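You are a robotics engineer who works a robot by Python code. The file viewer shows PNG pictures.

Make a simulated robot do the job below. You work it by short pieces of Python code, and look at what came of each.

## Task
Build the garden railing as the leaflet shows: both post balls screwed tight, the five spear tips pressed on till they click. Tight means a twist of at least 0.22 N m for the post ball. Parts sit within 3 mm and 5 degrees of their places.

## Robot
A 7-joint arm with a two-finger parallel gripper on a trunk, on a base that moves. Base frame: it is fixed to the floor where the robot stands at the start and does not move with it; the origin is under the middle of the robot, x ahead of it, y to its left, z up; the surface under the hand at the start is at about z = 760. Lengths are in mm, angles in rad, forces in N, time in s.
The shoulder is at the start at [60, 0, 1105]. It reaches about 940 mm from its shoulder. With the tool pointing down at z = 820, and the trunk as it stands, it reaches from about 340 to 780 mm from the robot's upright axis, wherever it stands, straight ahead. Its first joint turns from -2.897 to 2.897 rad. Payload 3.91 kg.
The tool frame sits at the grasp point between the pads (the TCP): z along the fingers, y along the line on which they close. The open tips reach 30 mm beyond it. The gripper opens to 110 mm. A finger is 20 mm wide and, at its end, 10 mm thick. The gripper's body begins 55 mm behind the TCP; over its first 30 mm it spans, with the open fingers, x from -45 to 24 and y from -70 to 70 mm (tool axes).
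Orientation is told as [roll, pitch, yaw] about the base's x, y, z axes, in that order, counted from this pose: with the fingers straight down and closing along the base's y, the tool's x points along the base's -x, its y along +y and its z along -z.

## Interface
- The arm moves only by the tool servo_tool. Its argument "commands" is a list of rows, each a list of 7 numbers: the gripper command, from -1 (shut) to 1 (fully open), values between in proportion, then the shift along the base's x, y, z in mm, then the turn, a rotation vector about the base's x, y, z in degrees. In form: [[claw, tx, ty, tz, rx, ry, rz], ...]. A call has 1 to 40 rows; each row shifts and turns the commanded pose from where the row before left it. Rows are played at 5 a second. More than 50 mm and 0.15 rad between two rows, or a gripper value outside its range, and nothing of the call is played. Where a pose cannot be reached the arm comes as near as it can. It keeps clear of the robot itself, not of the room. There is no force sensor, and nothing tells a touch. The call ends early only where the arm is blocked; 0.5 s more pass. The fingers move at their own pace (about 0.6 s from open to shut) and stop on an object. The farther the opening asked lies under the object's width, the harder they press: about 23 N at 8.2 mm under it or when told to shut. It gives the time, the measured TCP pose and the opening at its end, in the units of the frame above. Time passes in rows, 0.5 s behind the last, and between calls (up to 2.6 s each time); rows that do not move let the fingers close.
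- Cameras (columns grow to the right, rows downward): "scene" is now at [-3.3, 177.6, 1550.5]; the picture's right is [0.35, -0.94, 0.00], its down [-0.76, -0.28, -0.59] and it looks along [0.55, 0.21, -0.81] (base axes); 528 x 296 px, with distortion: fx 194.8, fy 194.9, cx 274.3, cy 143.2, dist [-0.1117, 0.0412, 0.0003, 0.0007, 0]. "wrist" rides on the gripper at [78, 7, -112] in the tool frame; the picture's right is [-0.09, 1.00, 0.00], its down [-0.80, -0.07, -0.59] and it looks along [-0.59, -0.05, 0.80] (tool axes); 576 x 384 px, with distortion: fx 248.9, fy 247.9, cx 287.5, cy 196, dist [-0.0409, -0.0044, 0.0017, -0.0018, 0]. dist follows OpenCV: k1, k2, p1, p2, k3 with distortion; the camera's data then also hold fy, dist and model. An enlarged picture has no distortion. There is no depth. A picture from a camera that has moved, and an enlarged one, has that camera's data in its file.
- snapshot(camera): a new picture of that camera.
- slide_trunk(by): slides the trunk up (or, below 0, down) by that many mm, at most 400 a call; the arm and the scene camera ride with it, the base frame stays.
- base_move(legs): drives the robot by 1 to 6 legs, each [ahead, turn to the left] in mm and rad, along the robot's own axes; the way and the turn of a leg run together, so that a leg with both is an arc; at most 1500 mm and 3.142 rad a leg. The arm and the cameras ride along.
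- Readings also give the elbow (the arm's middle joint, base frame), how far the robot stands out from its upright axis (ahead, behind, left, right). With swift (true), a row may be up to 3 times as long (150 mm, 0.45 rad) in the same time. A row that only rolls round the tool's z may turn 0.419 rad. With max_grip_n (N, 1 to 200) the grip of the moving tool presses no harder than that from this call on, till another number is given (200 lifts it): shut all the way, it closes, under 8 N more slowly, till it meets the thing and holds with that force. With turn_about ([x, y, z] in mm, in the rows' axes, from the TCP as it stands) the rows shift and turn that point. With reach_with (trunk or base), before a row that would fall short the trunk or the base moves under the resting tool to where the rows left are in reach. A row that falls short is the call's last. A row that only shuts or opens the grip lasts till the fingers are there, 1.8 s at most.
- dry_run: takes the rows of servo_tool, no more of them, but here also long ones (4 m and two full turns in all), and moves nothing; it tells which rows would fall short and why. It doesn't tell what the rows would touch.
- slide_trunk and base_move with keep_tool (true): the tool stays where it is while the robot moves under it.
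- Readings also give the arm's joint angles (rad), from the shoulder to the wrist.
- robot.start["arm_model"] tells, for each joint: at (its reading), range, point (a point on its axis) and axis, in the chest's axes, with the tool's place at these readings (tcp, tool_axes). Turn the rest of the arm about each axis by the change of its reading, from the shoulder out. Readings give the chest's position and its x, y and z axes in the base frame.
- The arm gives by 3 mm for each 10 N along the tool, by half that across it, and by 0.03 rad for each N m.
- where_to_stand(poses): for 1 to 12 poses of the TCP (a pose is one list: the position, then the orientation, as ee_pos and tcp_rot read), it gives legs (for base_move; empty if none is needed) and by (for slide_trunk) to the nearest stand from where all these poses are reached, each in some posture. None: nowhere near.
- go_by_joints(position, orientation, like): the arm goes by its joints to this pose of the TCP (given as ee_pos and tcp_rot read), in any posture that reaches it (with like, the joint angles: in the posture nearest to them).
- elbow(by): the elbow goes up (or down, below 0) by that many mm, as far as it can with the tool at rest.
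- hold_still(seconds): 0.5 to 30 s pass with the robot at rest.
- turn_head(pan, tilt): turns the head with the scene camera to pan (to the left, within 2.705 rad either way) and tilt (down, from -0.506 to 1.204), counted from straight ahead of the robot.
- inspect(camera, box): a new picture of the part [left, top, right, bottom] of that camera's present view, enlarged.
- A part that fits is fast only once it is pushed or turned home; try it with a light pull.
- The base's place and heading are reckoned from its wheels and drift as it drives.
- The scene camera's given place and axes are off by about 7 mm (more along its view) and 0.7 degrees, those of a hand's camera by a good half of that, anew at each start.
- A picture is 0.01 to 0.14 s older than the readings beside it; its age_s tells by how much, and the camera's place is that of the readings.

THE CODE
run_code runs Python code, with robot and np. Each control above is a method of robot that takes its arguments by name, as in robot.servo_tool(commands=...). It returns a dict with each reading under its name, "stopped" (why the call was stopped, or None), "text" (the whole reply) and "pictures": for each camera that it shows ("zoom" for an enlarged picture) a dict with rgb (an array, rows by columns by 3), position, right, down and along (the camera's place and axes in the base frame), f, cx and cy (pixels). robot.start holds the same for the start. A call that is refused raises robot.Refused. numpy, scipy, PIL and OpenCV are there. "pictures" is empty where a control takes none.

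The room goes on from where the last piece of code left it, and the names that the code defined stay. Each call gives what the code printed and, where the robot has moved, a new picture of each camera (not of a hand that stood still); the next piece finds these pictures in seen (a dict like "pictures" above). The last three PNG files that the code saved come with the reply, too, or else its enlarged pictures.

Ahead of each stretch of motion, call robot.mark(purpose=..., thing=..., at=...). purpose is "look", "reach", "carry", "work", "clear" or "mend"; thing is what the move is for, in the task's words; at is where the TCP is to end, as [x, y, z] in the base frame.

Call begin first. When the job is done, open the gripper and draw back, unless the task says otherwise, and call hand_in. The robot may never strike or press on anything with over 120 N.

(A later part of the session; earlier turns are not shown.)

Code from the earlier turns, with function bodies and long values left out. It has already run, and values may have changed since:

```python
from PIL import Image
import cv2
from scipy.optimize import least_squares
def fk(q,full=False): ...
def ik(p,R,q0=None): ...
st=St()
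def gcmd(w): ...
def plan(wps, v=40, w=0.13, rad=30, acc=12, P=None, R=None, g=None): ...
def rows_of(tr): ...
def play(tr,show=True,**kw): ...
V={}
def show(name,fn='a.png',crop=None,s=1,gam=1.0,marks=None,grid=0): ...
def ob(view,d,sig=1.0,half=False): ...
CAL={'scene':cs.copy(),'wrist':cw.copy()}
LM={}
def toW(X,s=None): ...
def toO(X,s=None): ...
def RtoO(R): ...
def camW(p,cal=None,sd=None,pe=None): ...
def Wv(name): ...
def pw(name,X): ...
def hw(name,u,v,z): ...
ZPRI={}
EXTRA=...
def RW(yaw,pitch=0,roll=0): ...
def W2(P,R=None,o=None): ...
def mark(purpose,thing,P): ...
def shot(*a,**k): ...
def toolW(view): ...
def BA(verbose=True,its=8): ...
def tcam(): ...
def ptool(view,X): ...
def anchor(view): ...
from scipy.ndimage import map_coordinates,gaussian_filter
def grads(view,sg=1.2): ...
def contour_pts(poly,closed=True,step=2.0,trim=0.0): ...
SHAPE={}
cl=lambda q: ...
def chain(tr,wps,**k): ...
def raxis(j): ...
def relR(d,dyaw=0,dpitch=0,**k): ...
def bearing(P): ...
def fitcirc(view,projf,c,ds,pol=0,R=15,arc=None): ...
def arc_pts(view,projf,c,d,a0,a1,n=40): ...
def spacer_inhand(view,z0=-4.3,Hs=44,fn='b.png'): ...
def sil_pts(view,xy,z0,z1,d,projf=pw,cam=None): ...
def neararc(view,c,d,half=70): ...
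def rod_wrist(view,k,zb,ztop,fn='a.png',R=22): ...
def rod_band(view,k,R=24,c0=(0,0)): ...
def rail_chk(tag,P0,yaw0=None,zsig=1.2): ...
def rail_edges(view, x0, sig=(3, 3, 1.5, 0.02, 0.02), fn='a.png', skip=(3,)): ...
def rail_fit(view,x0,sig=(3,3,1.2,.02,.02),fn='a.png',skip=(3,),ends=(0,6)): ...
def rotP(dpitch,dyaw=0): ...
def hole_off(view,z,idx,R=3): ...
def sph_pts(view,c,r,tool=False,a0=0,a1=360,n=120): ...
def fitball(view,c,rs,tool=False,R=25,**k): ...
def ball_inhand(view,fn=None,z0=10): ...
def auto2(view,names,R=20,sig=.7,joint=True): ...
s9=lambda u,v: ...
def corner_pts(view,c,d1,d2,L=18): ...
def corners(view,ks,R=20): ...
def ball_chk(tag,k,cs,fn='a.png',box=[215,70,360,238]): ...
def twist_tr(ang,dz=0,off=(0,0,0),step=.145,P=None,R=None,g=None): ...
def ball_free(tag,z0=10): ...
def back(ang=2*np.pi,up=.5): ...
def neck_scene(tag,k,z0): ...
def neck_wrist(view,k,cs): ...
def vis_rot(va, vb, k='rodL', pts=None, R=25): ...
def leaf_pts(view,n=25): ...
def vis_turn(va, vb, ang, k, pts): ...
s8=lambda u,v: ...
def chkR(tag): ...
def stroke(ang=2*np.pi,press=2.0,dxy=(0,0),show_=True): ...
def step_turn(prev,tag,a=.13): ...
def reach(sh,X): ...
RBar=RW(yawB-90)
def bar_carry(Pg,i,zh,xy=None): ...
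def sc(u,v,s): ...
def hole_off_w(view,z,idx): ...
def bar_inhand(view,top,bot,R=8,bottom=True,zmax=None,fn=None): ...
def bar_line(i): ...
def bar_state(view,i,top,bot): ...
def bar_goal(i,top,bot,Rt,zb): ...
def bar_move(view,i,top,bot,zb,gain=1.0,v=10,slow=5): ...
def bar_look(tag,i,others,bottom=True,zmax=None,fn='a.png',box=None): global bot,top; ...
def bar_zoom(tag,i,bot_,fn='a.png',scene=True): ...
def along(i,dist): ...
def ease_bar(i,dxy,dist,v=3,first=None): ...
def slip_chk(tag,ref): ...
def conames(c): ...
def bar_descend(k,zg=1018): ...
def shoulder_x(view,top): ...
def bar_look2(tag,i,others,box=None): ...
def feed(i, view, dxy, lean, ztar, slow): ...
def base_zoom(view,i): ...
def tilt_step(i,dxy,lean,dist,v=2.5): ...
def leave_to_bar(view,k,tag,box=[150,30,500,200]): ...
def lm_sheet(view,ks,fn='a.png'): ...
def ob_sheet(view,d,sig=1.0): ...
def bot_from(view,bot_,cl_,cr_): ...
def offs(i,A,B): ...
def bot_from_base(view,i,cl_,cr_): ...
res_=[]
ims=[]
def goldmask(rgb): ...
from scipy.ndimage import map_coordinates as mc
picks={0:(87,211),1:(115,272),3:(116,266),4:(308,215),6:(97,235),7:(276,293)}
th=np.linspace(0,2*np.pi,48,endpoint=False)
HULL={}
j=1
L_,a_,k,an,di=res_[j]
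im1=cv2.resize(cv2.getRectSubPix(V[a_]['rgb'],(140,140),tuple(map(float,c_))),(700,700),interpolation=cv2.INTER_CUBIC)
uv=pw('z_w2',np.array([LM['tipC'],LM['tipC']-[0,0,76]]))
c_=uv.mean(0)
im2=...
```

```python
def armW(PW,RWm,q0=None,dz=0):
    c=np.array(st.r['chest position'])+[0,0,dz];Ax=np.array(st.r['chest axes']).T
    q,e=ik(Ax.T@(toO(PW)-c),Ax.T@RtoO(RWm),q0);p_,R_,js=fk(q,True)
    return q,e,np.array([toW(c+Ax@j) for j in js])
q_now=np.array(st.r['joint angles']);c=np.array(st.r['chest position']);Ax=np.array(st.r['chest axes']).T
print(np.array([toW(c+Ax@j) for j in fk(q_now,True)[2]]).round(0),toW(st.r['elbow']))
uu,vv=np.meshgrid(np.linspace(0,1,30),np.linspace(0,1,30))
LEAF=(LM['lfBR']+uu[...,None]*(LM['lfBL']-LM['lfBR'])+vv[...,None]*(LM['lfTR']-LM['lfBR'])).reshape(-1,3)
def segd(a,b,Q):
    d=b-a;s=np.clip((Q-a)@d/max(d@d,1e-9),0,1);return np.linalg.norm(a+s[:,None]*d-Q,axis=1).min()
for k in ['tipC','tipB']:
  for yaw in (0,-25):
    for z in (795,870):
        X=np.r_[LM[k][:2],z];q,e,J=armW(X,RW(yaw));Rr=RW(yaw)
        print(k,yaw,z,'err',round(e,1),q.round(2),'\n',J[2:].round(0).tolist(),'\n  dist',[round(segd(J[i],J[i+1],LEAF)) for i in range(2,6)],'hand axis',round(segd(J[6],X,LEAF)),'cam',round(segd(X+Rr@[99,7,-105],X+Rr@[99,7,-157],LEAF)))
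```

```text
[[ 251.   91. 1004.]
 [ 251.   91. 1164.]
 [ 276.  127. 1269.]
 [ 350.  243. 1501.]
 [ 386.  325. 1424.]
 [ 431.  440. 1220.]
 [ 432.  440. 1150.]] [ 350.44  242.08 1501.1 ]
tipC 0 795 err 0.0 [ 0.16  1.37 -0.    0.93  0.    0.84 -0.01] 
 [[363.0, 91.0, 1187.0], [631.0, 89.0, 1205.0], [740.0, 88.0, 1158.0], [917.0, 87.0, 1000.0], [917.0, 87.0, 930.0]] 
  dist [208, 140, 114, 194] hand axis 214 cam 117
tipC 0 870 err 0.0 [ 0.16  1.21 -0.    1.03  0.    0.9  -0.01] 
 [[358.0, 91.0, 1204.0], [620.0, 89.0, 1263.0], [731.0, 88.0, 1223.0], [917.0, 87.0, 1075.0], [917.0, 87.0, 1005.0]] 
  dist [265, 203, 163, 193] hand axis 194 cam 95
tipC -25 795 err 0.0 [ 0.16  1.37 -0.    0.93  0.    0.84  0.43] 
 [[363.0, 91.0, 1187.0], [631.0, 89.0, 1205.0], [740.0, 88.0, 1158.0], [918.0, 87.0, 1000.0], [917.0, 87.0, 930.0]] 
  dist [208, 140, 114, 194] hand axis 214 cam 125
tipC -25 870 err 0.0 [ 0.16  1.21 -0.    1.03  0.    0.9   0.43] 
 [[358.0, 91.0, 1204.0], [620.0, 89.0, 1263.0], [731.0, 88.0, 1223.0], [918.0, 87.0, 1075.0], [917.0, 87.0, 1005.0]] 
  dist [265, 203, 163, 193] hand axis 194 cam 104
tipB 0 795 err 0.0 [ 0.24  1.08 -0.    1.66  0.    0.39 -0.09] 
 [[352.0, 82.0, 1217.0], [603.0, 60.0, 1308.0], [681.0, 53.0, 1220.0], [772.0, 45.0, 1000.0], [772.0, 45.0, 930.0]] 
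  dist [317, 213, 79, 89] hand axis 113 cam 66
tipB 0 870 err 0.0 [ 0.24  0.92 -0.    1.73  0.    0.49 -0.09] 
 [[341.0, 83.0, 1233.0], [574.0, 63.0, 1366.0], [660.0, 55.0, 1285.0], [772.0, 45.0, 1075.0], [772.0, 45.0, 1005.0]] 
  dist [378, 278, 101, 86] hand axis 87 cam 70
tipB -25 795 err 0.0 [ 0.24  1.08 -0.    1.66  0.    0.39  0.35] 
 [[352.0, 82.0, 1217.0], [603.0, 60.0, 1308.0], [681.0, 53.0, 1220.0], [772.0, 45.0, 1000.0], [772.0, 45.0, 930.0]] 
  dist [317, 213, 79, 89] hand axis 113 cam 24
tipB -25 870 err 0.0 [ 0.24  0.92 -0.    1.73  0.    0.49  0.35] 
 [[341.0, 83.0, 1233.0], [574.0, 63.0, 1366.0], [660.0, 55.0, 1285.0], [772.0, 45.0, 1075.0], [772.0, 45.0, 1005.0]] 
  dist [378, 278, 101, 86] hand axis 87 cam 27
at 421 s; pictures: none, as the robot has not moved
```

```python
ob('w131',{'H4':pw('w131',LM['H4'])+[-1,0],'T4':pw('w131',LM['T4'])+[0,0],'T3':pw('w131',LM['T3'])+[0,0],'T2':pw('w131',LM['T2'])+[0,0]},1.0)
ob('w131',{'pin4':(1160,659),'pin3':(641,690),'pin2':(149,722)},1.5)
ob('w130',{'pin3':(69/.9,877/.9)},2);ob('w128',{'pin3':(164/.9,747/.9)},2)
ob('w124',{'pin3':(357/.9,243/.9),'pin2':(73/.9,266/.9)},1.5);ob('w115',{'pin2':(84/.7,190/.7)},1.5)
ZPRI['pin4']=(1020,1.0);EXTRA.append((['pin0','pin1','pin2','pin3','pin4'],0.1))
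BA(True,5);print({k:(LM[k]-np.r_[LM['T'+k[-1]][:2],0]).round(2) for k in LM if k.startswith('pin')})
Pa,Ra=anchor('w131');X=LM['tipC']
mark('reach','spear tip',[X[0],X[1],795])
tr=plan([W2(Pa+[0,0,45]),W2(Pa+[30,-12,80],RBar,40),W2([800,175,1095],RBar,44),W2([X[0]-15,X[1]+5,1010]),W2([X[0]-2,X[1],900]),W2([X[0]-2,X[1],880],RBar,44)],rad=35,acc=12)
print(len(tr),np.array([toW(a[0]) for a in tr]).round(0).tolist())
t_=robot.dry_run(commands=rows_of(tr[:40]))['text'][:300];print(t_)
if 'every row' in t_:
    play(tr);print('elbow',toW(st.r['elbow']))
    shot('w132','wrist',[220,70,420,230],sc=5);show('w132','a.png',s=1,gam=.8,marks=[pw('w132',X),pw('w132',LM['rkBR']),pw('w132',LM['rkFR'])])
```

```text
scene [-1.16  0.17 -0.06] [ 5.85  1.24 10.34] +- [0.05 0.05 0.05] [0.77 0.74 0.75]
wrist [-0.03  0.11 -0.09] [-1.8  -1.7  -0.35] +- [0.03 0.04 0.05] [0.22 0.22 0.39]
stand 12 [-1.73  2.91] 0.81 rms {'w125': 0.0, 'w126': 0.0, 'w127': 0.0, 'w128': 1.9, 'w130': 1.1, 'w131': 1.2}
big [(('w128', 'pin3'), [-2.5, -2.5])]
{'pin4': array([   0.77,   -0.87, 1020.29]), 'pin3': array([   0.46,   -1.22, 1020.28]), 'pin2': array([  -0.26,   -0.82, 1020.31])}
23 [[433.0, 439.0, 1025.0], [437.0, 437.0, 1047.0], [450.0, 432.0, 1075.0], [477.0, 416.0, 1091.0], [507.0, 394.0, 1093.0], [539.0, 371.0, 1094.0], [570.0, 347.0, 1094.0], [601.0, 324.0, 1094.0], [632.0, 301.0, 1094.0], [663.0, 277.0, 1094.0], [694.0, 254.0, 1094.0], [725.0, 231.0, 1095.0], [756.0, 208.0, 1095.0], [787.0, 185.0, 1093.0], [815.0, 163.0, 1081.0], [841.0, 142.0, 1061.0], [866.0, 122.0, 1040.0], [890.0, 102.0, 1018.0], [904.0, 92.0, 987.0], [910.0, 89.0, 950.0], [913.0, 88.0, 915.0], [915.0, 87.0, 892.0], [915.0, 87.0, 880.0]]
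every row is in reach
t 426.0 stop None ee [826.0, 409.8, 878.7] rot [-0.003, 0.001, 0.51] open 44.5 
  q [0.134, 1.192, -0.045, 1.038, 0.049, 0.911, -0.171] base [150.5, 145.4, 0.52] chest [149.9, 146.1, 1163.6]
  meas-cmd [ 3.12 -1.82 -1.3 ] [-0.18 -0.03  0.27]
elbow [ 618.65   95.48 1266.6 ]
at 426 s; pictures: scene, wrist, a.png
```

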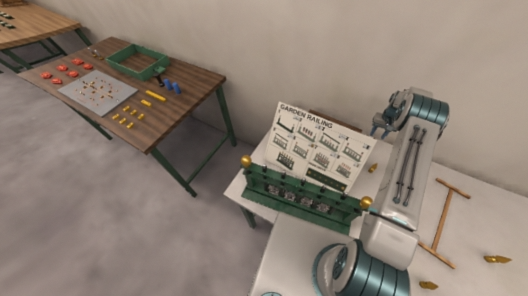

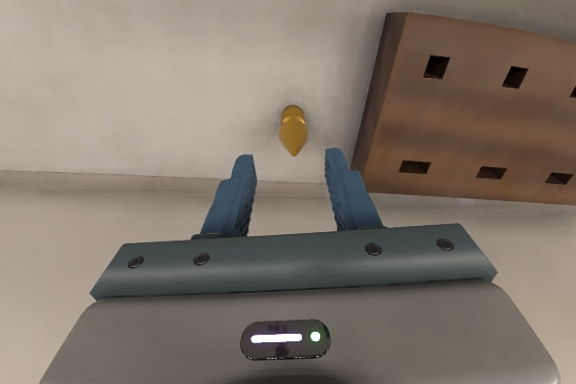

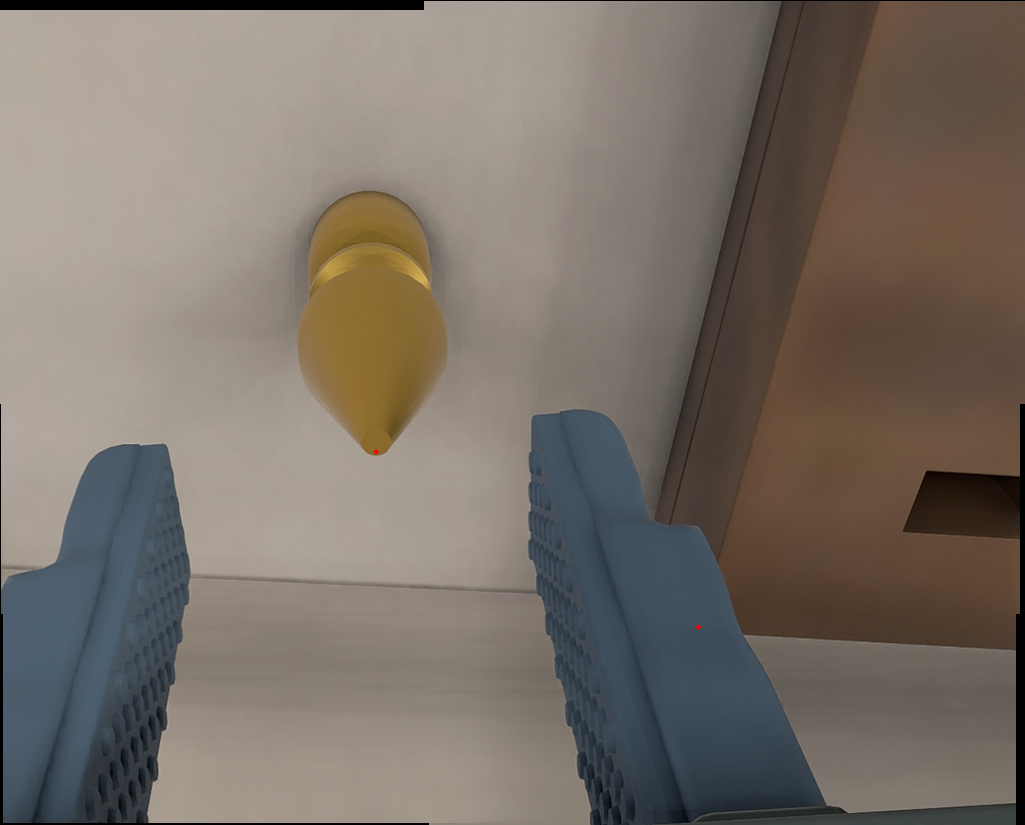

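```python
PZ=np.array([0,1,11,17,21,26,31,37,42,46,60,76.]);PR=np.array([10.4,10.6,10.6,8.5,5.5,10.1,5.5,8.8,11.45,11.0,6.8,1.75])
def tip_contour(view,seed,thr=.3):
    G=cv2.GaussianBlur(goldmask(V[view]['rgb']).astype(np.float32),(0,0),.8);M=(G>thr).astype(np.uint8)
    n_,lab=cv2.connectedComponents(M);l_=lab[int(seed[1]),int(seed[0])]
    cs_=cv2.findContours((lab==l_).astype(np.uint8),cv2.RETR_EXTERNAL,cv2.CHAIN_APPROX_NONE)[0];c_=max(cs_,key=len)[:,0].astype(float)[::2]
    tg=np.roll(c_,-3,0)-np.roll(c_,3,0);nr=np.c_[tg[:,1],-tg[:,0]];nr/=np.linalg.norm(nr,axis=1)[:,None]+1e-9
    # refine on the strongest colour edge
    gx,gy=grads(view);s_=np.arange(-3,3.01,.25);Q=c_[:,None]+s_[None,:,None]*nr[:,None];co=[Q[...,1],Q[...,0]]
    d=np.sqrt(sum((map_coordinates(gx[k],co,order=1)*nr[:,None,0]+map_coordinates(gy[k],co,order=1)*nr[:,None,1])**2 for k in range(3)))
    return c_+s_[d.argmax(1)][:,None]*nr
def tip_res(view,uv,x_,PR_=None):
    # x_: socket bottom centre in tool frame (3), lean of the apex direction (2)
    p_=V[view];Rc,oc=tcam();d=np.c_[(uv-[p_['cx'],p_['cy']])/p_['f'],np.ones(len(uv))]@Rc.T
    a=np.array([x_[3],x_[4],-1.]);a/=np.linalg.norm(a);zs=np.unique(np.r_[np.arange(0,76.1,.5),PZ]);rs=np.interp(zs,PZ,PR if PR_ is None else PR_)
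    C=x_[:3]+zs[:,None]*a;s_=((C-oc)@a)[None]/(d@a)[:,None];Q=oc+s_[...,None]*d[:,None]-C[None];e=np.linalg.norm(Q,axis=2)-rs
    return e.min(1),zs[e.argmin(1)]
def tip_sil(view,x_):
    a=np.array([x_[3],x_[4],-1.]);a/=np.linalg.norm(a);e1=np.cross(a,[0,1,0]);e1/=np.linalg.norm(e1);e2=np.cross(a,e1);t_=np.linspace(0,2*np.pi,61)
    return [ptool(view,x_[:3]+z*a+np.interp(z,PZ,PR)*(np.cos(t_)[:,None]*e1+np.sin(t_)[:,None]*e2)) for z in (0,26,43,76)]
def tip_fit(view,x0,sig,keep=None,verbose=True):
    x0=np.array(x0,float);uv=tip_contour(view,ptool(view,x0[:3]+[4,0,-50]))
    if keep is not None: uv=uv[keep(uv)]
    f_=lambda x_:np.r_[tip_res(view,uv,x_)[0]/.15/np.sqrt(len(uv)/40),(x_-x0)/sig]
    s_=least_squares(f_,x0,loss='cauchy',f_scale=.5,x_scale=[1,1,1,.02,.02]);e,zz=tip_res(view,uv,s_.x)
    if verbose: print('tip',s_.x[:3].round(2),'lean deg',np.degrees(s_.x[3:]).round(2),'med|res|',np.median(np.abs(e)).round(3),{(a,b):round(float(np.median(e[(zz>=a)&(zz<b)])),2) for a,b in((0,.6),(.6,15),(24,28),(38,45),(45,70),(70,77)) if ((zz>=a)&(zz<b)).sum()>2})
    return s_.x,uv
def tip_on_table(view,k):
    Pt,Rt=toolW(view);a=Rt.T@[0,0,1.];x0=np.r_[Rt.T@(np.r_[LM[k][:2],760.2]-Pt),a[:2]/-a[2]]
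    x_,uv=tip_fit(view,x0,np.array([5,5,1.5,.004,.004]));Xw=Pt+Rt@x_[:3];print('table frame',Xw.round(2),'hand',Pt.round(1))
    return Xw,x_,uv
Xw,x_,uv=tip_on_table('w132','tipC')
show('w132','a.png',crop=(270,160,480,480),s=3,gam=.8,marks=tip_sil('w132',x_)+list(uv[::6]))
```

```text
tip [  4.19   3.64 114.14] lean deg [-0.32 -0.16] med|res| 0.114 {(0, 0.6): -0.0, (0.6, 15): -0.1, (24, 28): 0.02, (38, 45): 0.1, (45, 70): -0.49, (70, 77): 0.11}
table frame [913.7   86.72 764.32] hand [918.2  84.  878.5]
at 426 s; pictures: a.png
```

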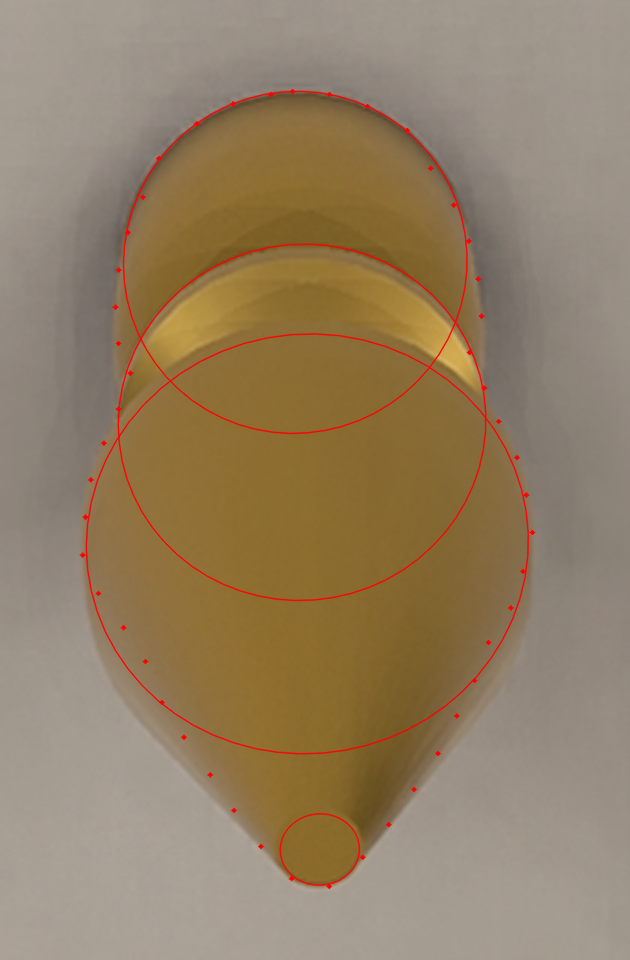

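```python
def tip_outline(view,x_,n=160):
    a=np.array([x_[3],x_[4],-1.]);a/=np.linalg.norm(a);e1=np.cross(a,[0,1,0]);e1/=np.linalg.norm(e1);e2=np.cross(a,e1);t_=np.linspace(0,2*np.pi,90)
    zs=np.unique(np.r_[np.arange(0,76.1,.5),PZ]);cir=[ptool(view,x_[:3]+z*a+np.interp(z,PZ,PR)*(np.cos(t_)[:,None]*e1+np.sin(t_)[:,None]*e2)) for z in zs]
    lo=np.min([c.min(0) for c in cir],0)-3;hi=np.max([c.max(0) for c in cir],0)+3;M=np.zeros((int((hi-lo)[1]*4),int((hi-lo)[0]*4)),np.uint8)
    for c in cir: cv2.fillPoly(M,[np.round((c-lo)*4).astype(np.int32)],1)
    c_=max(cv2.findContours(M,cv2.RETR_EXTERNAL,cv2.CHAIN_APPROX_NONE)[0],key=len)[:,0]/4+lo
    tg=np.roll(c_,-14,0)-np.roll(c_,14,0);nr=np.c_[tg[:,1],-tg[:,0]];nr/=np.linalg.norm(nr,axis=1)[:,None]+1e-9
    if ((c_-c_.mean(0))*nr).sum()<0: nr=-nr
    i_=np.linspace(0,len(c_)-1,n).astype(int);return c_[i_],nr[i_]
def tip_edges(view,x_,R,keep=None):
    c_,nr=tip_outline(view,x_);gx,gy=grads(view);s_=np.arange(-R,R+.01,.2);tg=np.c_[-nr[:,1],nr[:,0]];d=0
    Q=c_[:,None,None]+s_[None,:,None,None]*nr[:,None,None]+np.arange(-2,3)[None,None,:,None]*tg[:,None,None];co=[Q[...,1],Q[...,0]]
    d=np.sqrt(sum(((map_coordinates(gx[k],co,order=1)*nr[:,None,None,0]+map_coordinates(gy[k],co,order=1)*nr[:,None,None,1]).mean(2))**2 for k in range(3)))
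    uv=c_+s_[d.argmax(1)][:,None]*nr
    return uv if keep is None else uv[keep(uv)]
def tip_fit2(view,x0,sig,Rs=(8,4,3),keep=None,xs=None,verbose=True):
    x0=np.array(x0,float);x_=x0.copy() if xs is None else np.array(xs,float)
    for R_ in Rs:
        uv=tip_edges(view,x_,R_,keep);f_=lambda x:np.r_[tip_res(view,uv,x)[0]/.15/np.sqrt(len(uv)/40),(x-x0)/sig]
        x_=least_squares(f_,x_,loss='soft_l1',f_scale=.5,x_scale=[1,1,1,.02,.02]).x
    e,zz=tip_res(view,uv,x_)
    if verbose: print('tip',x_[:3].round(2),'lean deg',np.degrees(x_[3:]).round(2),'med|res|',np.median(np.abs(e)).round(3),{(a,b):round(float(np.median(e[(zz>=a)&(zz<b)])),2) for a,b in((0,.6),(.6,15),(24,28),(38,45),(45,55),(55,70),(70,77)) if ((zz>=a)&(zz<b)).sum()>2})
    return x_,uv
PR=np.array([10.7,10.85,10.85,8.7,5.5,10.3,5.5,9,11.75,11.3,7.1,1.85])
Pt,Rt=toolW('w132');a_=Rt.T@[0,0,1.];x0=np.r_[Rt.T@(np.array([915.9,86.7,760.2])-Pt),a_[:2]/-a_[2]]
x_,uv=tip_fit2('w132',x0,np.array([5,5,.02,.002,.002]));print(Pt+Rt@x_[:3])
show('w132','a.png',crop=(270,160,480,480),s=3,gam=.8,marks=[tip_outline('w132',x_)[0]]+list(uv[::3]))
```

```text
tip [  2.71   3.61 118.25] lean deg [-0.85 -0.25] med|res| 0.076 {(0, 0.6): 0.01, (0.6, 15): -0.01, (24, 28): 0.06, (38, 45): 0.14, (45, 55): 0.36, (55, 70): 0.06, (70, 77): -0.02}
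[915.18  86.88 760.2 ]
at 426 s; pictures: a.png
```

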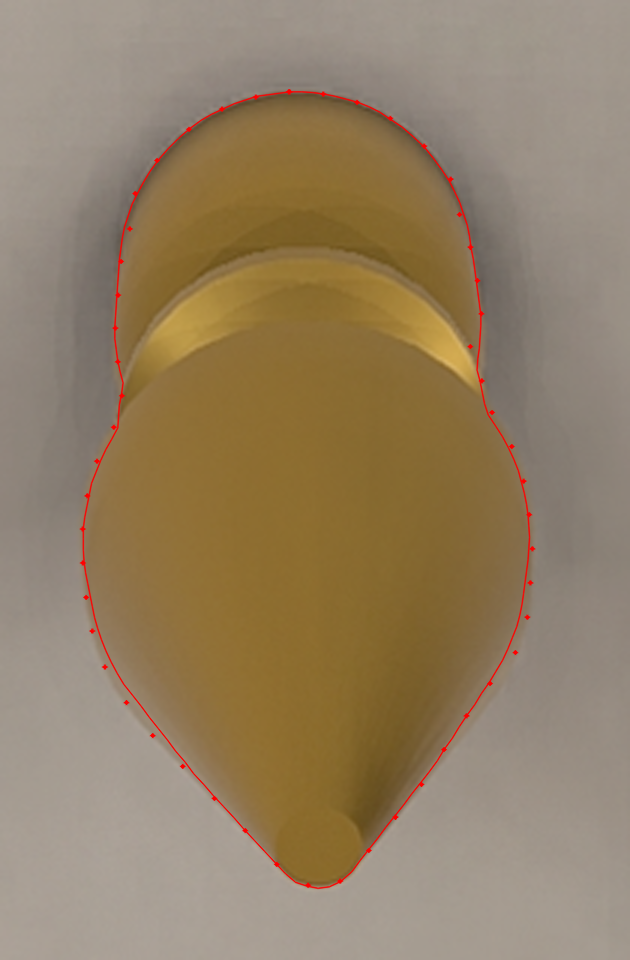

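```python
PZ=np.array([0,1,11,17,21,26,31,37,42,46,60,75.4]);PR=np.array([10.7,10.85,10.85,8.7,5.5,10.35,5.5,9.2,11.9,11.7,7.1,1.85])
def tip_on_table(view,k,seed=None):
    Pt,Rt=toolW(view);a=Rt.T@[0,0,1.];x0=np.r_[Rt.T@(np.r_[LM[k][:2],760.4]-Pt),a[:2]/-a[2]]
    xs,_=tip_fit(view,x0,np.array([5,5,.05,.002,.002]),verbose=False)
    x_,uv=tip_fit2(view,x0,np.array([8,8,.05,.002,.002]),xs=xs);Xw=Pt+Rt@x_[:3];print('table frame',Xw.round(2),'hand',Pt.round(1))
    return Xw,x_,uv
def tip_descend(view,Xw,Rg):
    anchor(view);Pg=np.r_[Xw[:2],795.3]
    tr=plan([W2(Pg+[0,0,55],Rg),W2(Pg+[0,0,7],Rg,36)],v=18,acc=6,rad=10);tr=chain(tr,[W2(Pg,Rg,36)],v=3.5,acc=3.5);play(tr);return Pg
Xw,x_,uv=tip_on_table('w132','tipC')
Pg=tip_descend('w132',Xw,RBar)
shot('w133','wrist',[235,130,345,250],sc=6)
x0=np.array([0,0,35,0,0.]);xs,_=tip_fit('w133',x0,np.array([5,5,2,.004,.004]))
x_,uv=tip_fit2('w133',x0,np.array([5,5,2,.004,.004]),xs=xs)
show('w133','a.png',s=1,gam=.8,marks=[tip_outline('w133',x_)[0]]+list(uv[::3]));print('elbow',toW(st.r['elbow']))
```

```text
tip [  2.78   3.61 118.06] lean deg [-0.84 -0.26] med|res| 0.078 {(0, 0.6): 0.01, (0.6, 15): -0.02, (24, 28): 0.01, (38, 45): -0.05, (45, 55): -0.07, (55, 70): 0.09, (70, 77): 0.02}
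table frame [915.11  86.87 760.4 ] hand [918.2  84.  878.5]
t 428.3 stop None ee [819.7, 414.1, 797.4] rot [-0.004, 0.005, 0.509] open 36.2 
  q [0.129, 1.342, -0.042, 0.972, 0.051, 0.831, -0.162] base [150.5, 145.4, 0.52] chest [149.8, 146.1, 1163.6]
  meas-cmd [-2.98  2.73  2.1 ] [-0.34  0.14  0.21]
tip [-4.97 -2.97 44.03] lean deg [-1.2   0.03] med|res| 0.236 {(0, 0.6): -0.01, (0.6, 15): 0.25, (24, 28): 0.21, (38, 45): -0.11, (45, 70): -0.09}
tip [-2.64 -2.6  38.82] lean deg [ 0.07 -0.02] med|res| 0.128 {(0, 0.6): 0.02, (0.6, 15): 0.1, (24, 28): 0.07, (38, 45): -0.15, (45, 55): -0.01, (55, 70): 0.05, (70, 77): -0.04}
elbow [ 629.92   97.99 1210.2 ]
at 428 s; pictures: scene, wrist, a.png
```

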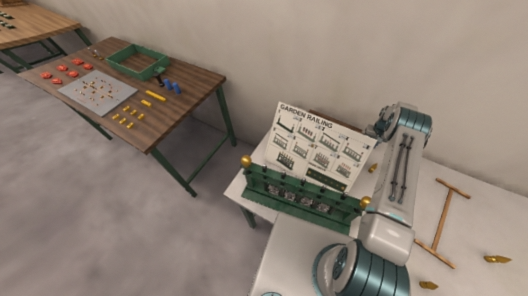

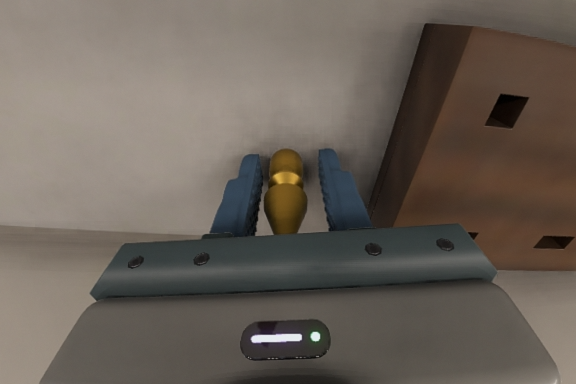

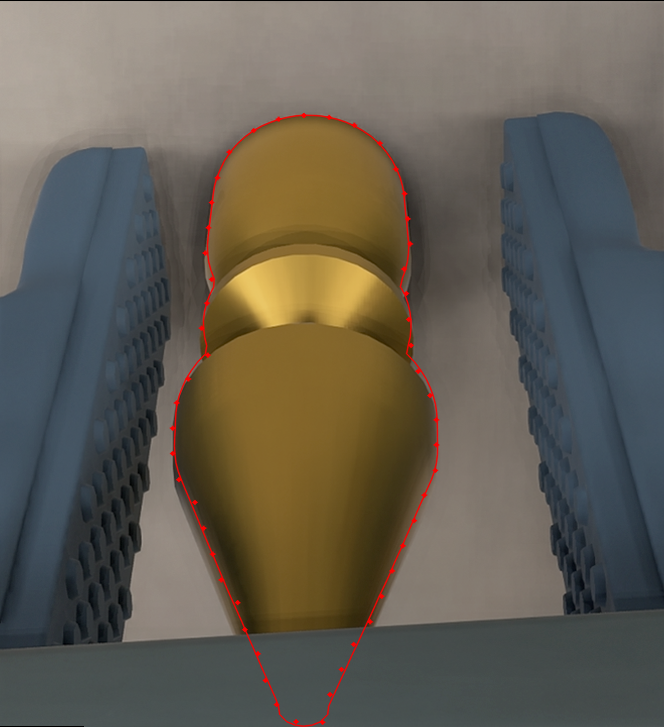

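```python
def tip_edges(view,x_,R,keep=None):
    c_,nr=tip_outline(view,x_);gx,gy=grads(view);s_=np.arange(-R,R+.01,.2);tg=np.c_[-nr[:,1],nr[:,0]]
    Q=c_[:,None,None]+s_[None,:,None,None]*nr[:,None,None]+np.arange(-3,4)[None,None,:,None]*tg[:,None,None];co=[Q[...,1],Q[...,0]]
    d=np.sqrt(sum(((map_coordinates(gx[k],co,order=1)*nr[:,None,None,0]+map_coordinates(gy[k],co,order=1)*nr[:,None,None,1]).mean(2))**2 for k in range(3)))
    pk=np.zeros_like(d,bool);pk[:,1:-1]=(d[:,1:-1]>=d[:,:-2])&(d[:,1:-1]>d[:,2:])&(d[:,1:-1]>.6*d.max(1)[:,None])
    ok=pk.any(1);j=len(s_)-1-pk[:,::-1].argmax(1);uv=(c_+s_[j][:,None]*nr)[ok]
    lim=ptool(view,[24,0,-55])[1]
    uv=uv[uv[:,1]<V[view]['cy']+V[view]['f']*(0.150-0.058*(uv[:,0]-V[view]['cx'])/V[view]['f'])]
    return uv if keep is None else uv[keep(uv)]
print((633-V['w133']['cy'])/V['w133']['f'],(300-V['w133']['cx'])/V['w133']['f'])
xa,ua=tip_fit2('w132',np.array([2.8,3.6,118.06,-.001,-.004]),np.array([8,8,.05,.02,.02]),Rs=(4,3))
xb,ub=tip_fit2('w133',np.array([-1.5,-2.6,36.5,0,0]),np.array([5,5,.05,.02,.02]),Rs=(9,9))
Image.fromarray(np.hstack([show('w133',None,crop=(150,90,470,650),s=1.8,gam=.7),show('w133',None,crop=(150,90,470,650),s=1.8,gam=.7,marks=list(ub))])).save('a.png')
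```

```text
0.15554021334972085 -0.010887876825901291
tip [  2.79   3.64 118.06] lean deg [-0.92 -0.28] med|res| 0.065 {(0, 0.6): -0.0, (0.6, 15): 0.03, (24, 28): 0.02, (38, 45): -0.04, (45, 55): -0.04, (55, 70): 0.05, (70, 77): -0.07}
tip [-1.48 -2.43 36.49] lean deg [-0.81 -0.37] med|res| 0.078 {(0, 0.6): 0.02, (0.6, 15): -0.03, (24, 28): 0.12, (38, 45): -0.02, (45, 55): -0.08, (55, 70): 0.07}
at 428 s; pictures: a.png
```

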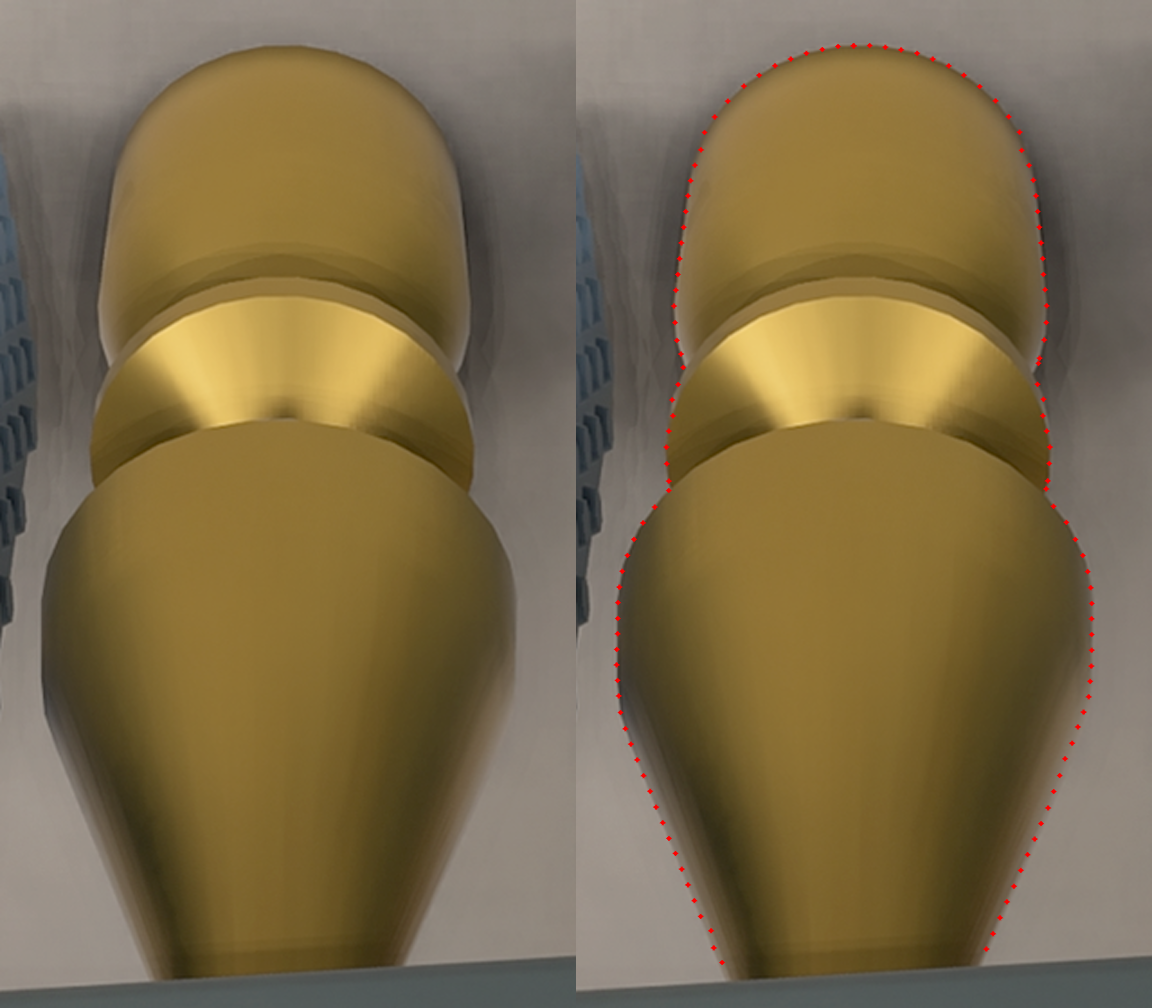

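```python
PZ0,PR0=PZ.copy(),PR.copy()
def vlean(view):
    a=toolW(view)[1].T@[0,0,1.];return a[:2]/-a[2]
def fj(y):
    global PZ,PR
    PZ=PZ0*y[6];PR=PR0*y[7]+np.r_[0,0,0,0,0,y[8],0,0,y[9],y[10],y[11],y[12]]
    r_=np.r_[tip_res('w132',ua,np.r_[y[:3],vlean('w132')+y[13:15]])[0]/.15,tip_res('w133',ub,np.r_[y[3:6],vlean('w133')+y[15:17]])[0]/.15]*.5
    return np.r_[r_,(y[2]-118.2)/1.5,(y[5]-36.6)/1.5,(y[6]-1.008)/.012,y[8:13]/.3,y[13:17]/.003]
y0=np.r_[xa[:3],xb[:3],1.01,1,np.zeros(9)];s_=least_squares(fj,y0,loss='soft_l1',x_scale=np.r_[np.ones(6),.02,.02,np.ones(5)*.3,np.ones(4)*.01],diff_step=None);y=s_.x;fj(y)
print(y.round(3),np.degrees(y[13:]).round(2),np.degrees(vlean('w132')),np.degrees(vlean('w133')));print(PZ.round(1),PR.round(2))
def tip_res(view,uv,x_,PR_=None):
    p_=V[view];Rc,oc=tcam();d=np.c_[(uv-[p_['cx'],p_['cy']])/p_['f'],np.ones(len(uv))]@Rc.T
    a=np.array([x_[3],x_[4],-1.]);a/=np.linalg.norm(a);zs=np.unique(np.r_[np.arange(0,PZ[-1],.5),PZ]);rs=np.interp(zs,PZ,PR)
    C=x_[:3]+zs[:,None]*a;s_=((C-oc)@a)[None]/(d@a)[:,None];Q=oc+s_[...,None]*d[:,None]-C[None];e=np.linalg.norm(Q,axis=2)-rs
    return e.min(1),zs[e.argmin(1)]
```

```text
[  2.95   3.63 117.23  -1.53  -2.45  36.39   1.02   1.     0.01  -0.15  -0.18  -0.03   0.05  -0.    -0.     0.    -0.  ] [-0.18 -0.06  0.07 -0.02] [-0.03 -0.18] [ 0.24 -0.21]
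[ 0.   1.  11.2 17.3 21.4 26.5 31.5 37.7 42.7 46.8 61.1 76.7] [10.72 10.87 10.87  8.71  5.51 10.38  5.51  9.21 11.76 11.54  7.08  1.91]
at 428 s; pictures: none, as the robot has not moved
```

```python
def tip_close(x_,zt=35):
    d=st.R@np.array([x_[0]*.75,x_[1]*.8,(x_[2]-zt)*.8]);p=st.P+d
    if np.abs(x_[:2]).max()>1.0 or abs(x_[2]-zt)>1.5: play([(st.P+d*.6,st.R,gcmd(32)),(p,st.R,gcmd(29)),(p,st.R,gcmd(27))],show=False) if False else None
    tr=[(st.P+d*.6,st.R,gcmd(32)),(p,st.R,gcmd(28)),(p,st.R,gcmd(24)),(p,st.R,gcmd(18)),(p,st.R,-1.),(p,st.R,-1.)]
    return play(tr)
r=tip_close(np.r_[y[3:6]])
shot('w134','wrist',[235,130,345,250],sc=6)
x_,uv=tip_fit2('w134',np.r_[0,0,35,vlean('w134')],np.array([5,5,3,.03,.03]),Rs=(12,6,4))
print(np.degrees(vlean('w134')))
show('w134','a.png',s=1.3,gam=.7,marks=[tip_outline('w134',x_)[0]]+list(uv[::3]))
```

```text
t 429.7 stop None ee [819.8, 412.3, 796.0] rot [-0.004, 0.005, 0.509] open 21.8 
  q [0.131, 1.351, -0.042, 0.962, 0.051, 0.836, -0.164] base [150.5, 145.4, 0.52] chest [149.8, 146.1, 1163.6]
  meas-cmd [-4.83  2.09  1.81] [-0.34  0.14  0.21]
tip [ 0.1  -0.22 31.58] lean deg [2.39 0.77] med|res| 0.075 {(0, 0.6): -0.0, (0.6, 15): 0.0, (24, 28): -0.07, (38, 45): -0.11, (45, 55): 0.03, (55, 70): -0.02}
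[ 0.32 -0.14]
at 430 s; pictures: scene, wrist, a.png
```

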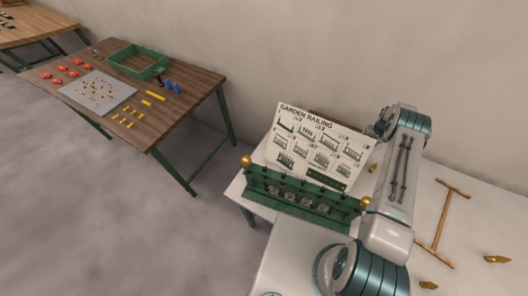

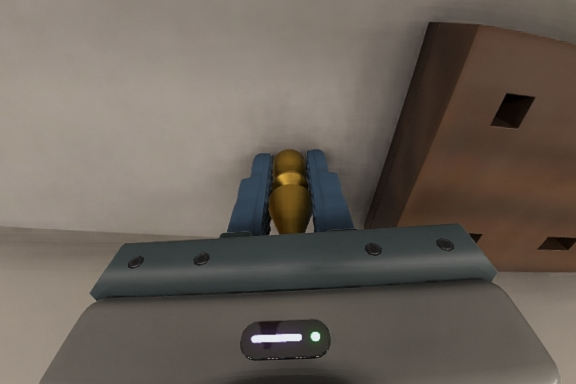

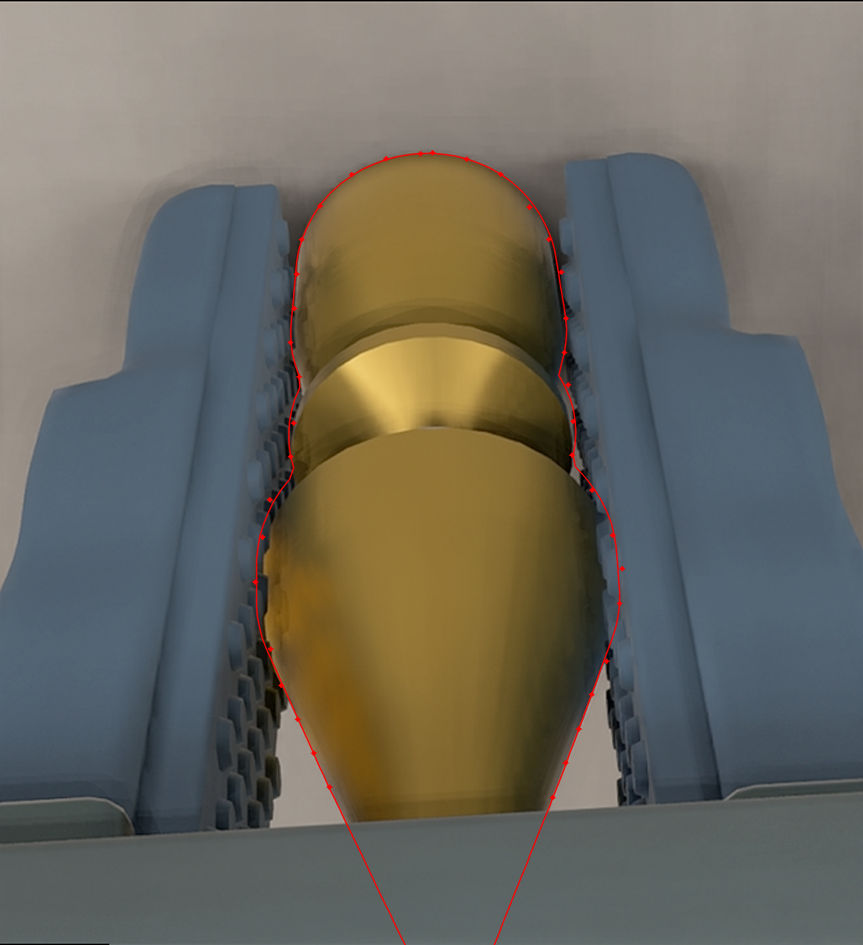

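```python
def tip_inhand(view,x0,sig=(3,3,.3,.02,.02),Rs=(10,5,3)):
    x0=np.array(x0,float);x_=x0.copy();sig=np.array(sig)
    for R_ in Rs:
        uv=tip_edges(view,x_,R_);e,zz=tip_res(view,uv,x_);c_=ptool(view,x_[:3]);uv=uv[((zz<.7)&(np.abs(uv[:,0]-c_[0])<80*V[view]['f']/1493))|(zz>52)]
        f_=lambda x:np.r_[tip_res(view,uv,x)[0]/.15/np.sqrt(len(uv)/40),(x-x0)/sig]
        x_=least_squares(f_,x_,loss='soft_l1',f_scale=.5,x_scale=[1,1,1,.02,.02]).x
    e,zz=tip_res(view,uv,x_);print('tip in hand',x_[:3].round(2),'lean',np.degrees(x_[3:]).round(2),'med',np.median(np.abs(e)).round(3),len(uv));return x_,uv
tipx,uv=tip_inhand('w134',np.r_[-1,0,35,vlean('w134')])
def tip_carry_far(Pg,i,zh=1083):
    Q=LM['pin%d'%i];u2=np.array([np.cos(np.radians(7.7)),np.sin(np.radians(7.7))])
    tr=plan([W2(Pg+[0,0,20])],v=10,acc=6)[:-1]
    return tr,Q,u2
Pg=toW(st.P);Q=LM['pin4']
mark('carry','spear tip',[Q[0],Q[1],1040])
tr=plan([W2(Pg+[0,0,60]),W2([Pg[0]-15,Pg[1]+3,1020]),W2([830,150,1108]),W2([700,270,1110]),W2([Q[0]+45,Q[1]-5,1108]),W2([Q[0],Q[1],1094])],rad=35,acc=10)
tr=chain(tr,[W2([Q[0],Q[1],1085])],v=3,acc=3)
print(len(tr),np.array([toW(a[0]) for a in tr]).round(0).tolist())
t_=robot.dry_run(commands=rows_of(tr[:40]))['text'][:300];print(t_)
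if 'every row' in t_:
    play(tr)
    shot('w135','wrist',[150,60,400,250],sc=6)
    show('w135','a.png',s=1,gam=.7,marks=[pw('w135',LM[k]) for k in('pin4','pin3')]+[pw('w135',cl(SHAPE['T0'](LM[k]))) for k in ('T3','T4','H3','H4')]+[tip_outline('w135',tipx)[0]])
```

```text
tip in hand [-1.22 -0.43 34.92] lean [-0.51  0.74] med 0.029 37
28 [[917.0, 85.0, 804.0], [917.0, 85.0, 823.0], [916.0, 85.0, 852.0], [913.0, 86.0, 891.0], [910.0, 86.0, 930.0], [906.0, 87.0, 969.0], [901.0, 90.0, 1006.0], [887.0, 101.0, 1037.0], [866.0, 119.0, 1064.0], [844.0, 138.0, 1090.0], [819.0, 160.0, 1105.0], [792.0, 185.0, 1109.0], [763.0, 212.0, 1109.0], [735.0, 238.0, 1109.0], [706.0, 264.0, 1110.0], [675.0, 288.0, 1110.0], [644.0, 311.0, 1109.0], [612.0, 334.0, 1109.0], [581.0, 357.0, 1109.0], [549.0, 379.0, 1109.0], [518.0, 402.0, 1108.0], [486.0, 423.0, 1107.0], [460.0, 433.0, 1102.0], [442.0, 435.0, 1097.0], [433.0, 436.0, 1094.0], [433.0, 436.0, 1091.0], [433.0, 436.0, 1088.0], [433.0, 436.0, 1085.0]]
every row is in reach
t 435.8 stop None ee [242.1, 566.2, 1086.3] rot [-0.004, 0.005, 0.509] open 21.7 
  q [-0.784, 0.244, 0.183, 2.155, -0.061, 0.754, 1.016] base [150.5, 145.4, 0.52] chest [149.7, 146.3, 1163.6]
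  meas-cmd [-4.61  2.87  1.3 ] [-0.34  0.14  0.21]
at 436 s; pictures: scene, wrist, a.png
```

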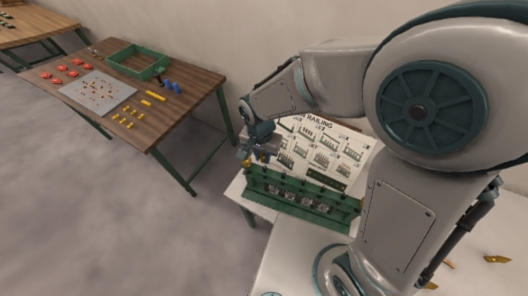

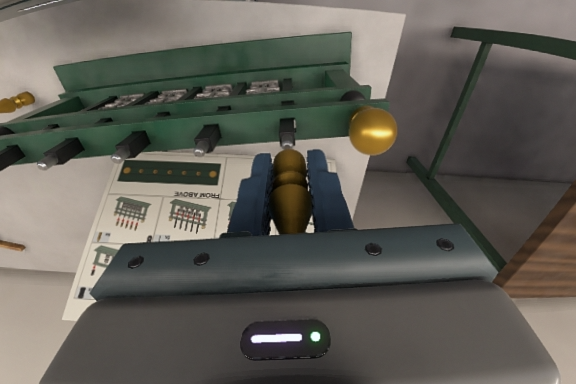

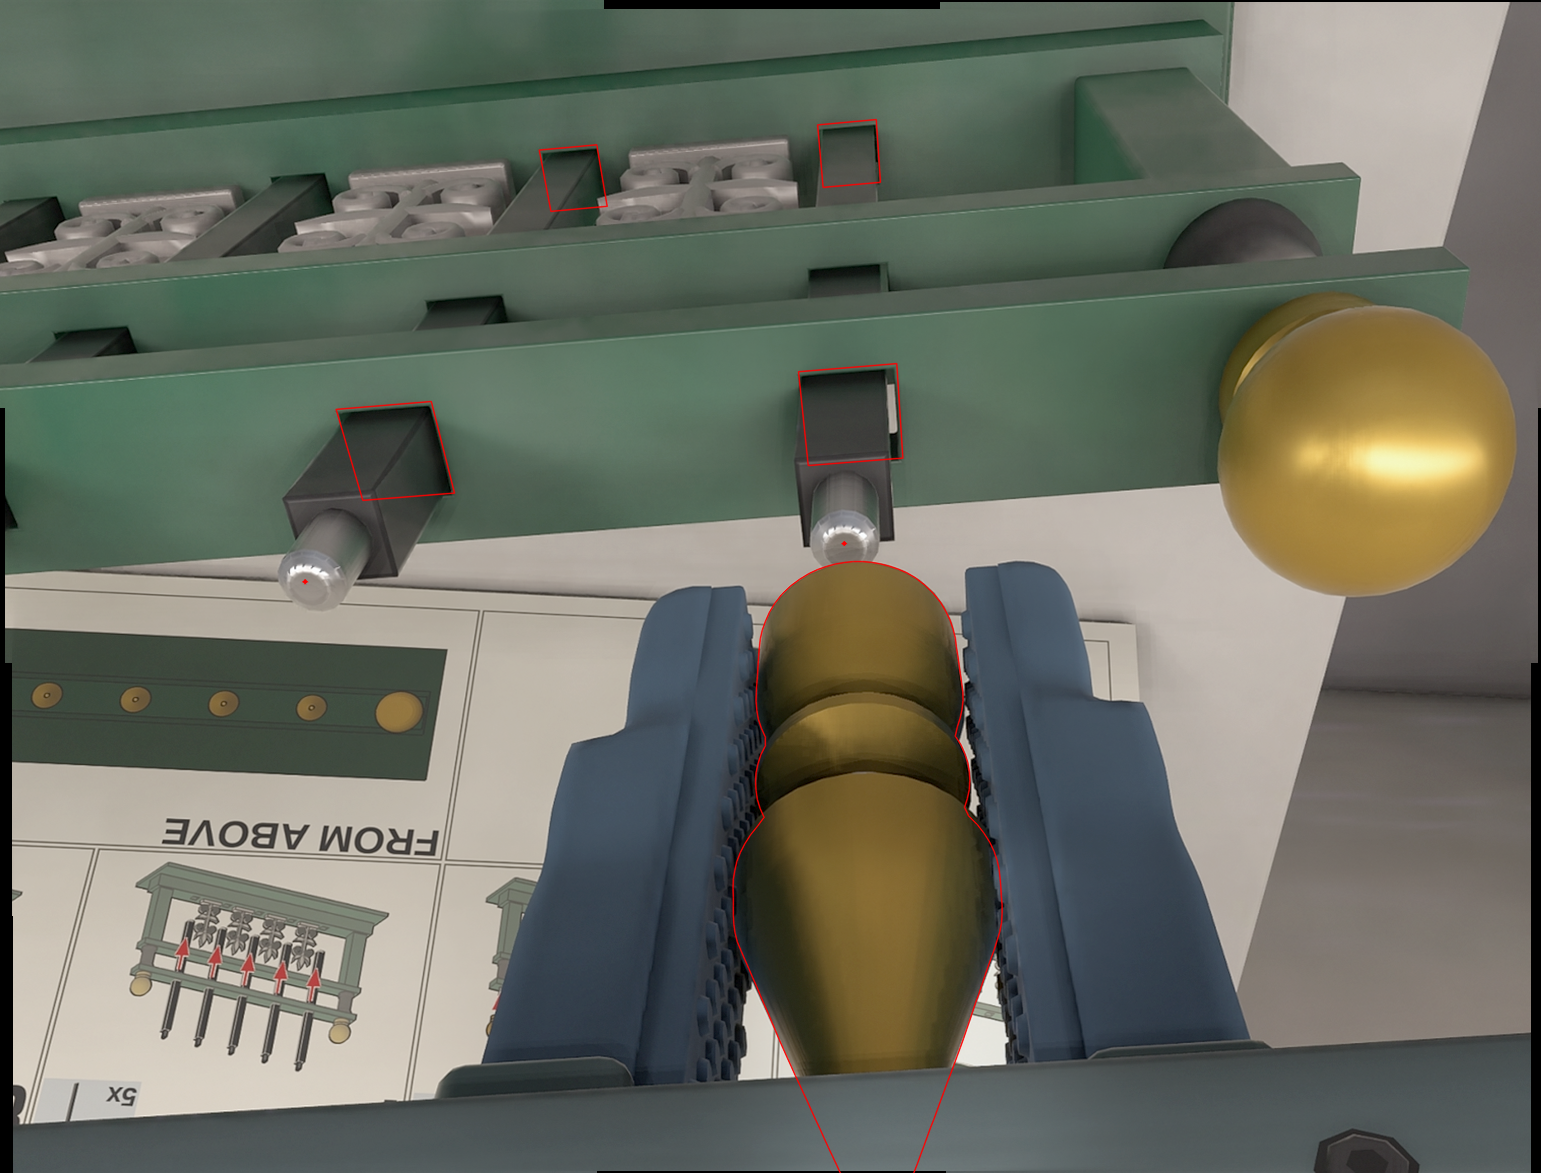

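```python
def near_edge(view,k,R=14):
    # shift of a square hole's near edge and its two corners' side edges
    Q=np.array(SHAPE['T0' if k[0]=='T' else 'H0'](LM[k]));uv=pw(view,Q);i_=np.argsort(uv[:,1])[:2];a,b=uv[i_[np.argsort(uv[i_,0])]]
    j_=[j for j in range(4) if j not in i_];c,d=uv[j_][np.argsort(uv[j_,0])]
    Pp,Nn=contour_pts([a,b],False,1.,.03);Nn=Nn*np.sign(-Nn[0,1])
    segs=[]
    u0=(a[0]+b[0])/2-V[view]['cx']
    if u0>-120: segs.append((a,a+(c-a)*(.12 if u0<120 else .8),-1))
    if u0<120: segs.append((b,b+(d-b)*(.5 if u0>-120 else .8),1))
    for p1,p2,sg in segs:
        P2,N2=contour_pts([p1,p2],False,1.,.03);Pp=np.vstack([Pp,P2]);Nn=np.vstack([Nn,N2*np.sign(N2[0,0])*sg])
    g=np.arange(-R,R+.01,.5);sh=np.stack(np.meshgrid(g,g),-1).reshape(-1,2)
    im=V[view]['rgb'].astype(float);G=cv2.GaussianBlur(im[...,1]-.5*(im[...,0]+im[...,2]),(0,0),.8)
    def sc_(sh):
        Q=Pp[None]+sh[:,None];o=map_coordinates(G,[(Q+1.5*Nn)[...,1],(Q+1.5*Nn)[...,0]],order=1);i=map_coordinates(G,[(Q-1.5*Nn)[...,1],(Q-1.5*Nn)[...,0]],order=1);return (o-i).mean(1)
    s0=sh[sc_(sh).argmax()];g=np.arange(-.6,.61,.1);sh=s0+np.stack(np.meshgrid(g,g),-1).reshape(-1,2);s=sc_(sh);return sh[s.argmax()],s.max()
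for k in ('T4','T3','H4','H3'): print(k,near_edge('w135',k))
lm_sheet('w135',['pin4','pin3'])
im=V['w135']['rgb'][340:580,770:930].astype(float);im=np.clip((im-20)*5,0,255).astype(np.uint8);Image.fromarray(cv2.resize(im,None,fx=3,fy=3,interpolation=cv2.INTER_CUBIC)).save('b.png')
tipx,uv=tip_inhand('w135',tipx)
```

```text
T4 (array([-2.4,  4.7]), np.float64(9.576346370500174))
T3 (array([-1. ,  3.9]), np.float64(9.627700979935357))
H4 (array([0.1, 4.8]), np.float64(2.7839630692434465))
H3 (array([1. , 3.9]), np.float64(3.6376687842044486))
pin4 [814 513]
pin3 [275 551]
tip in hand [-1.23 -0.34 34.88] lean [-0.54  0.62] med 0.026 37
at 436 s; pictures: a.png, b.png
```

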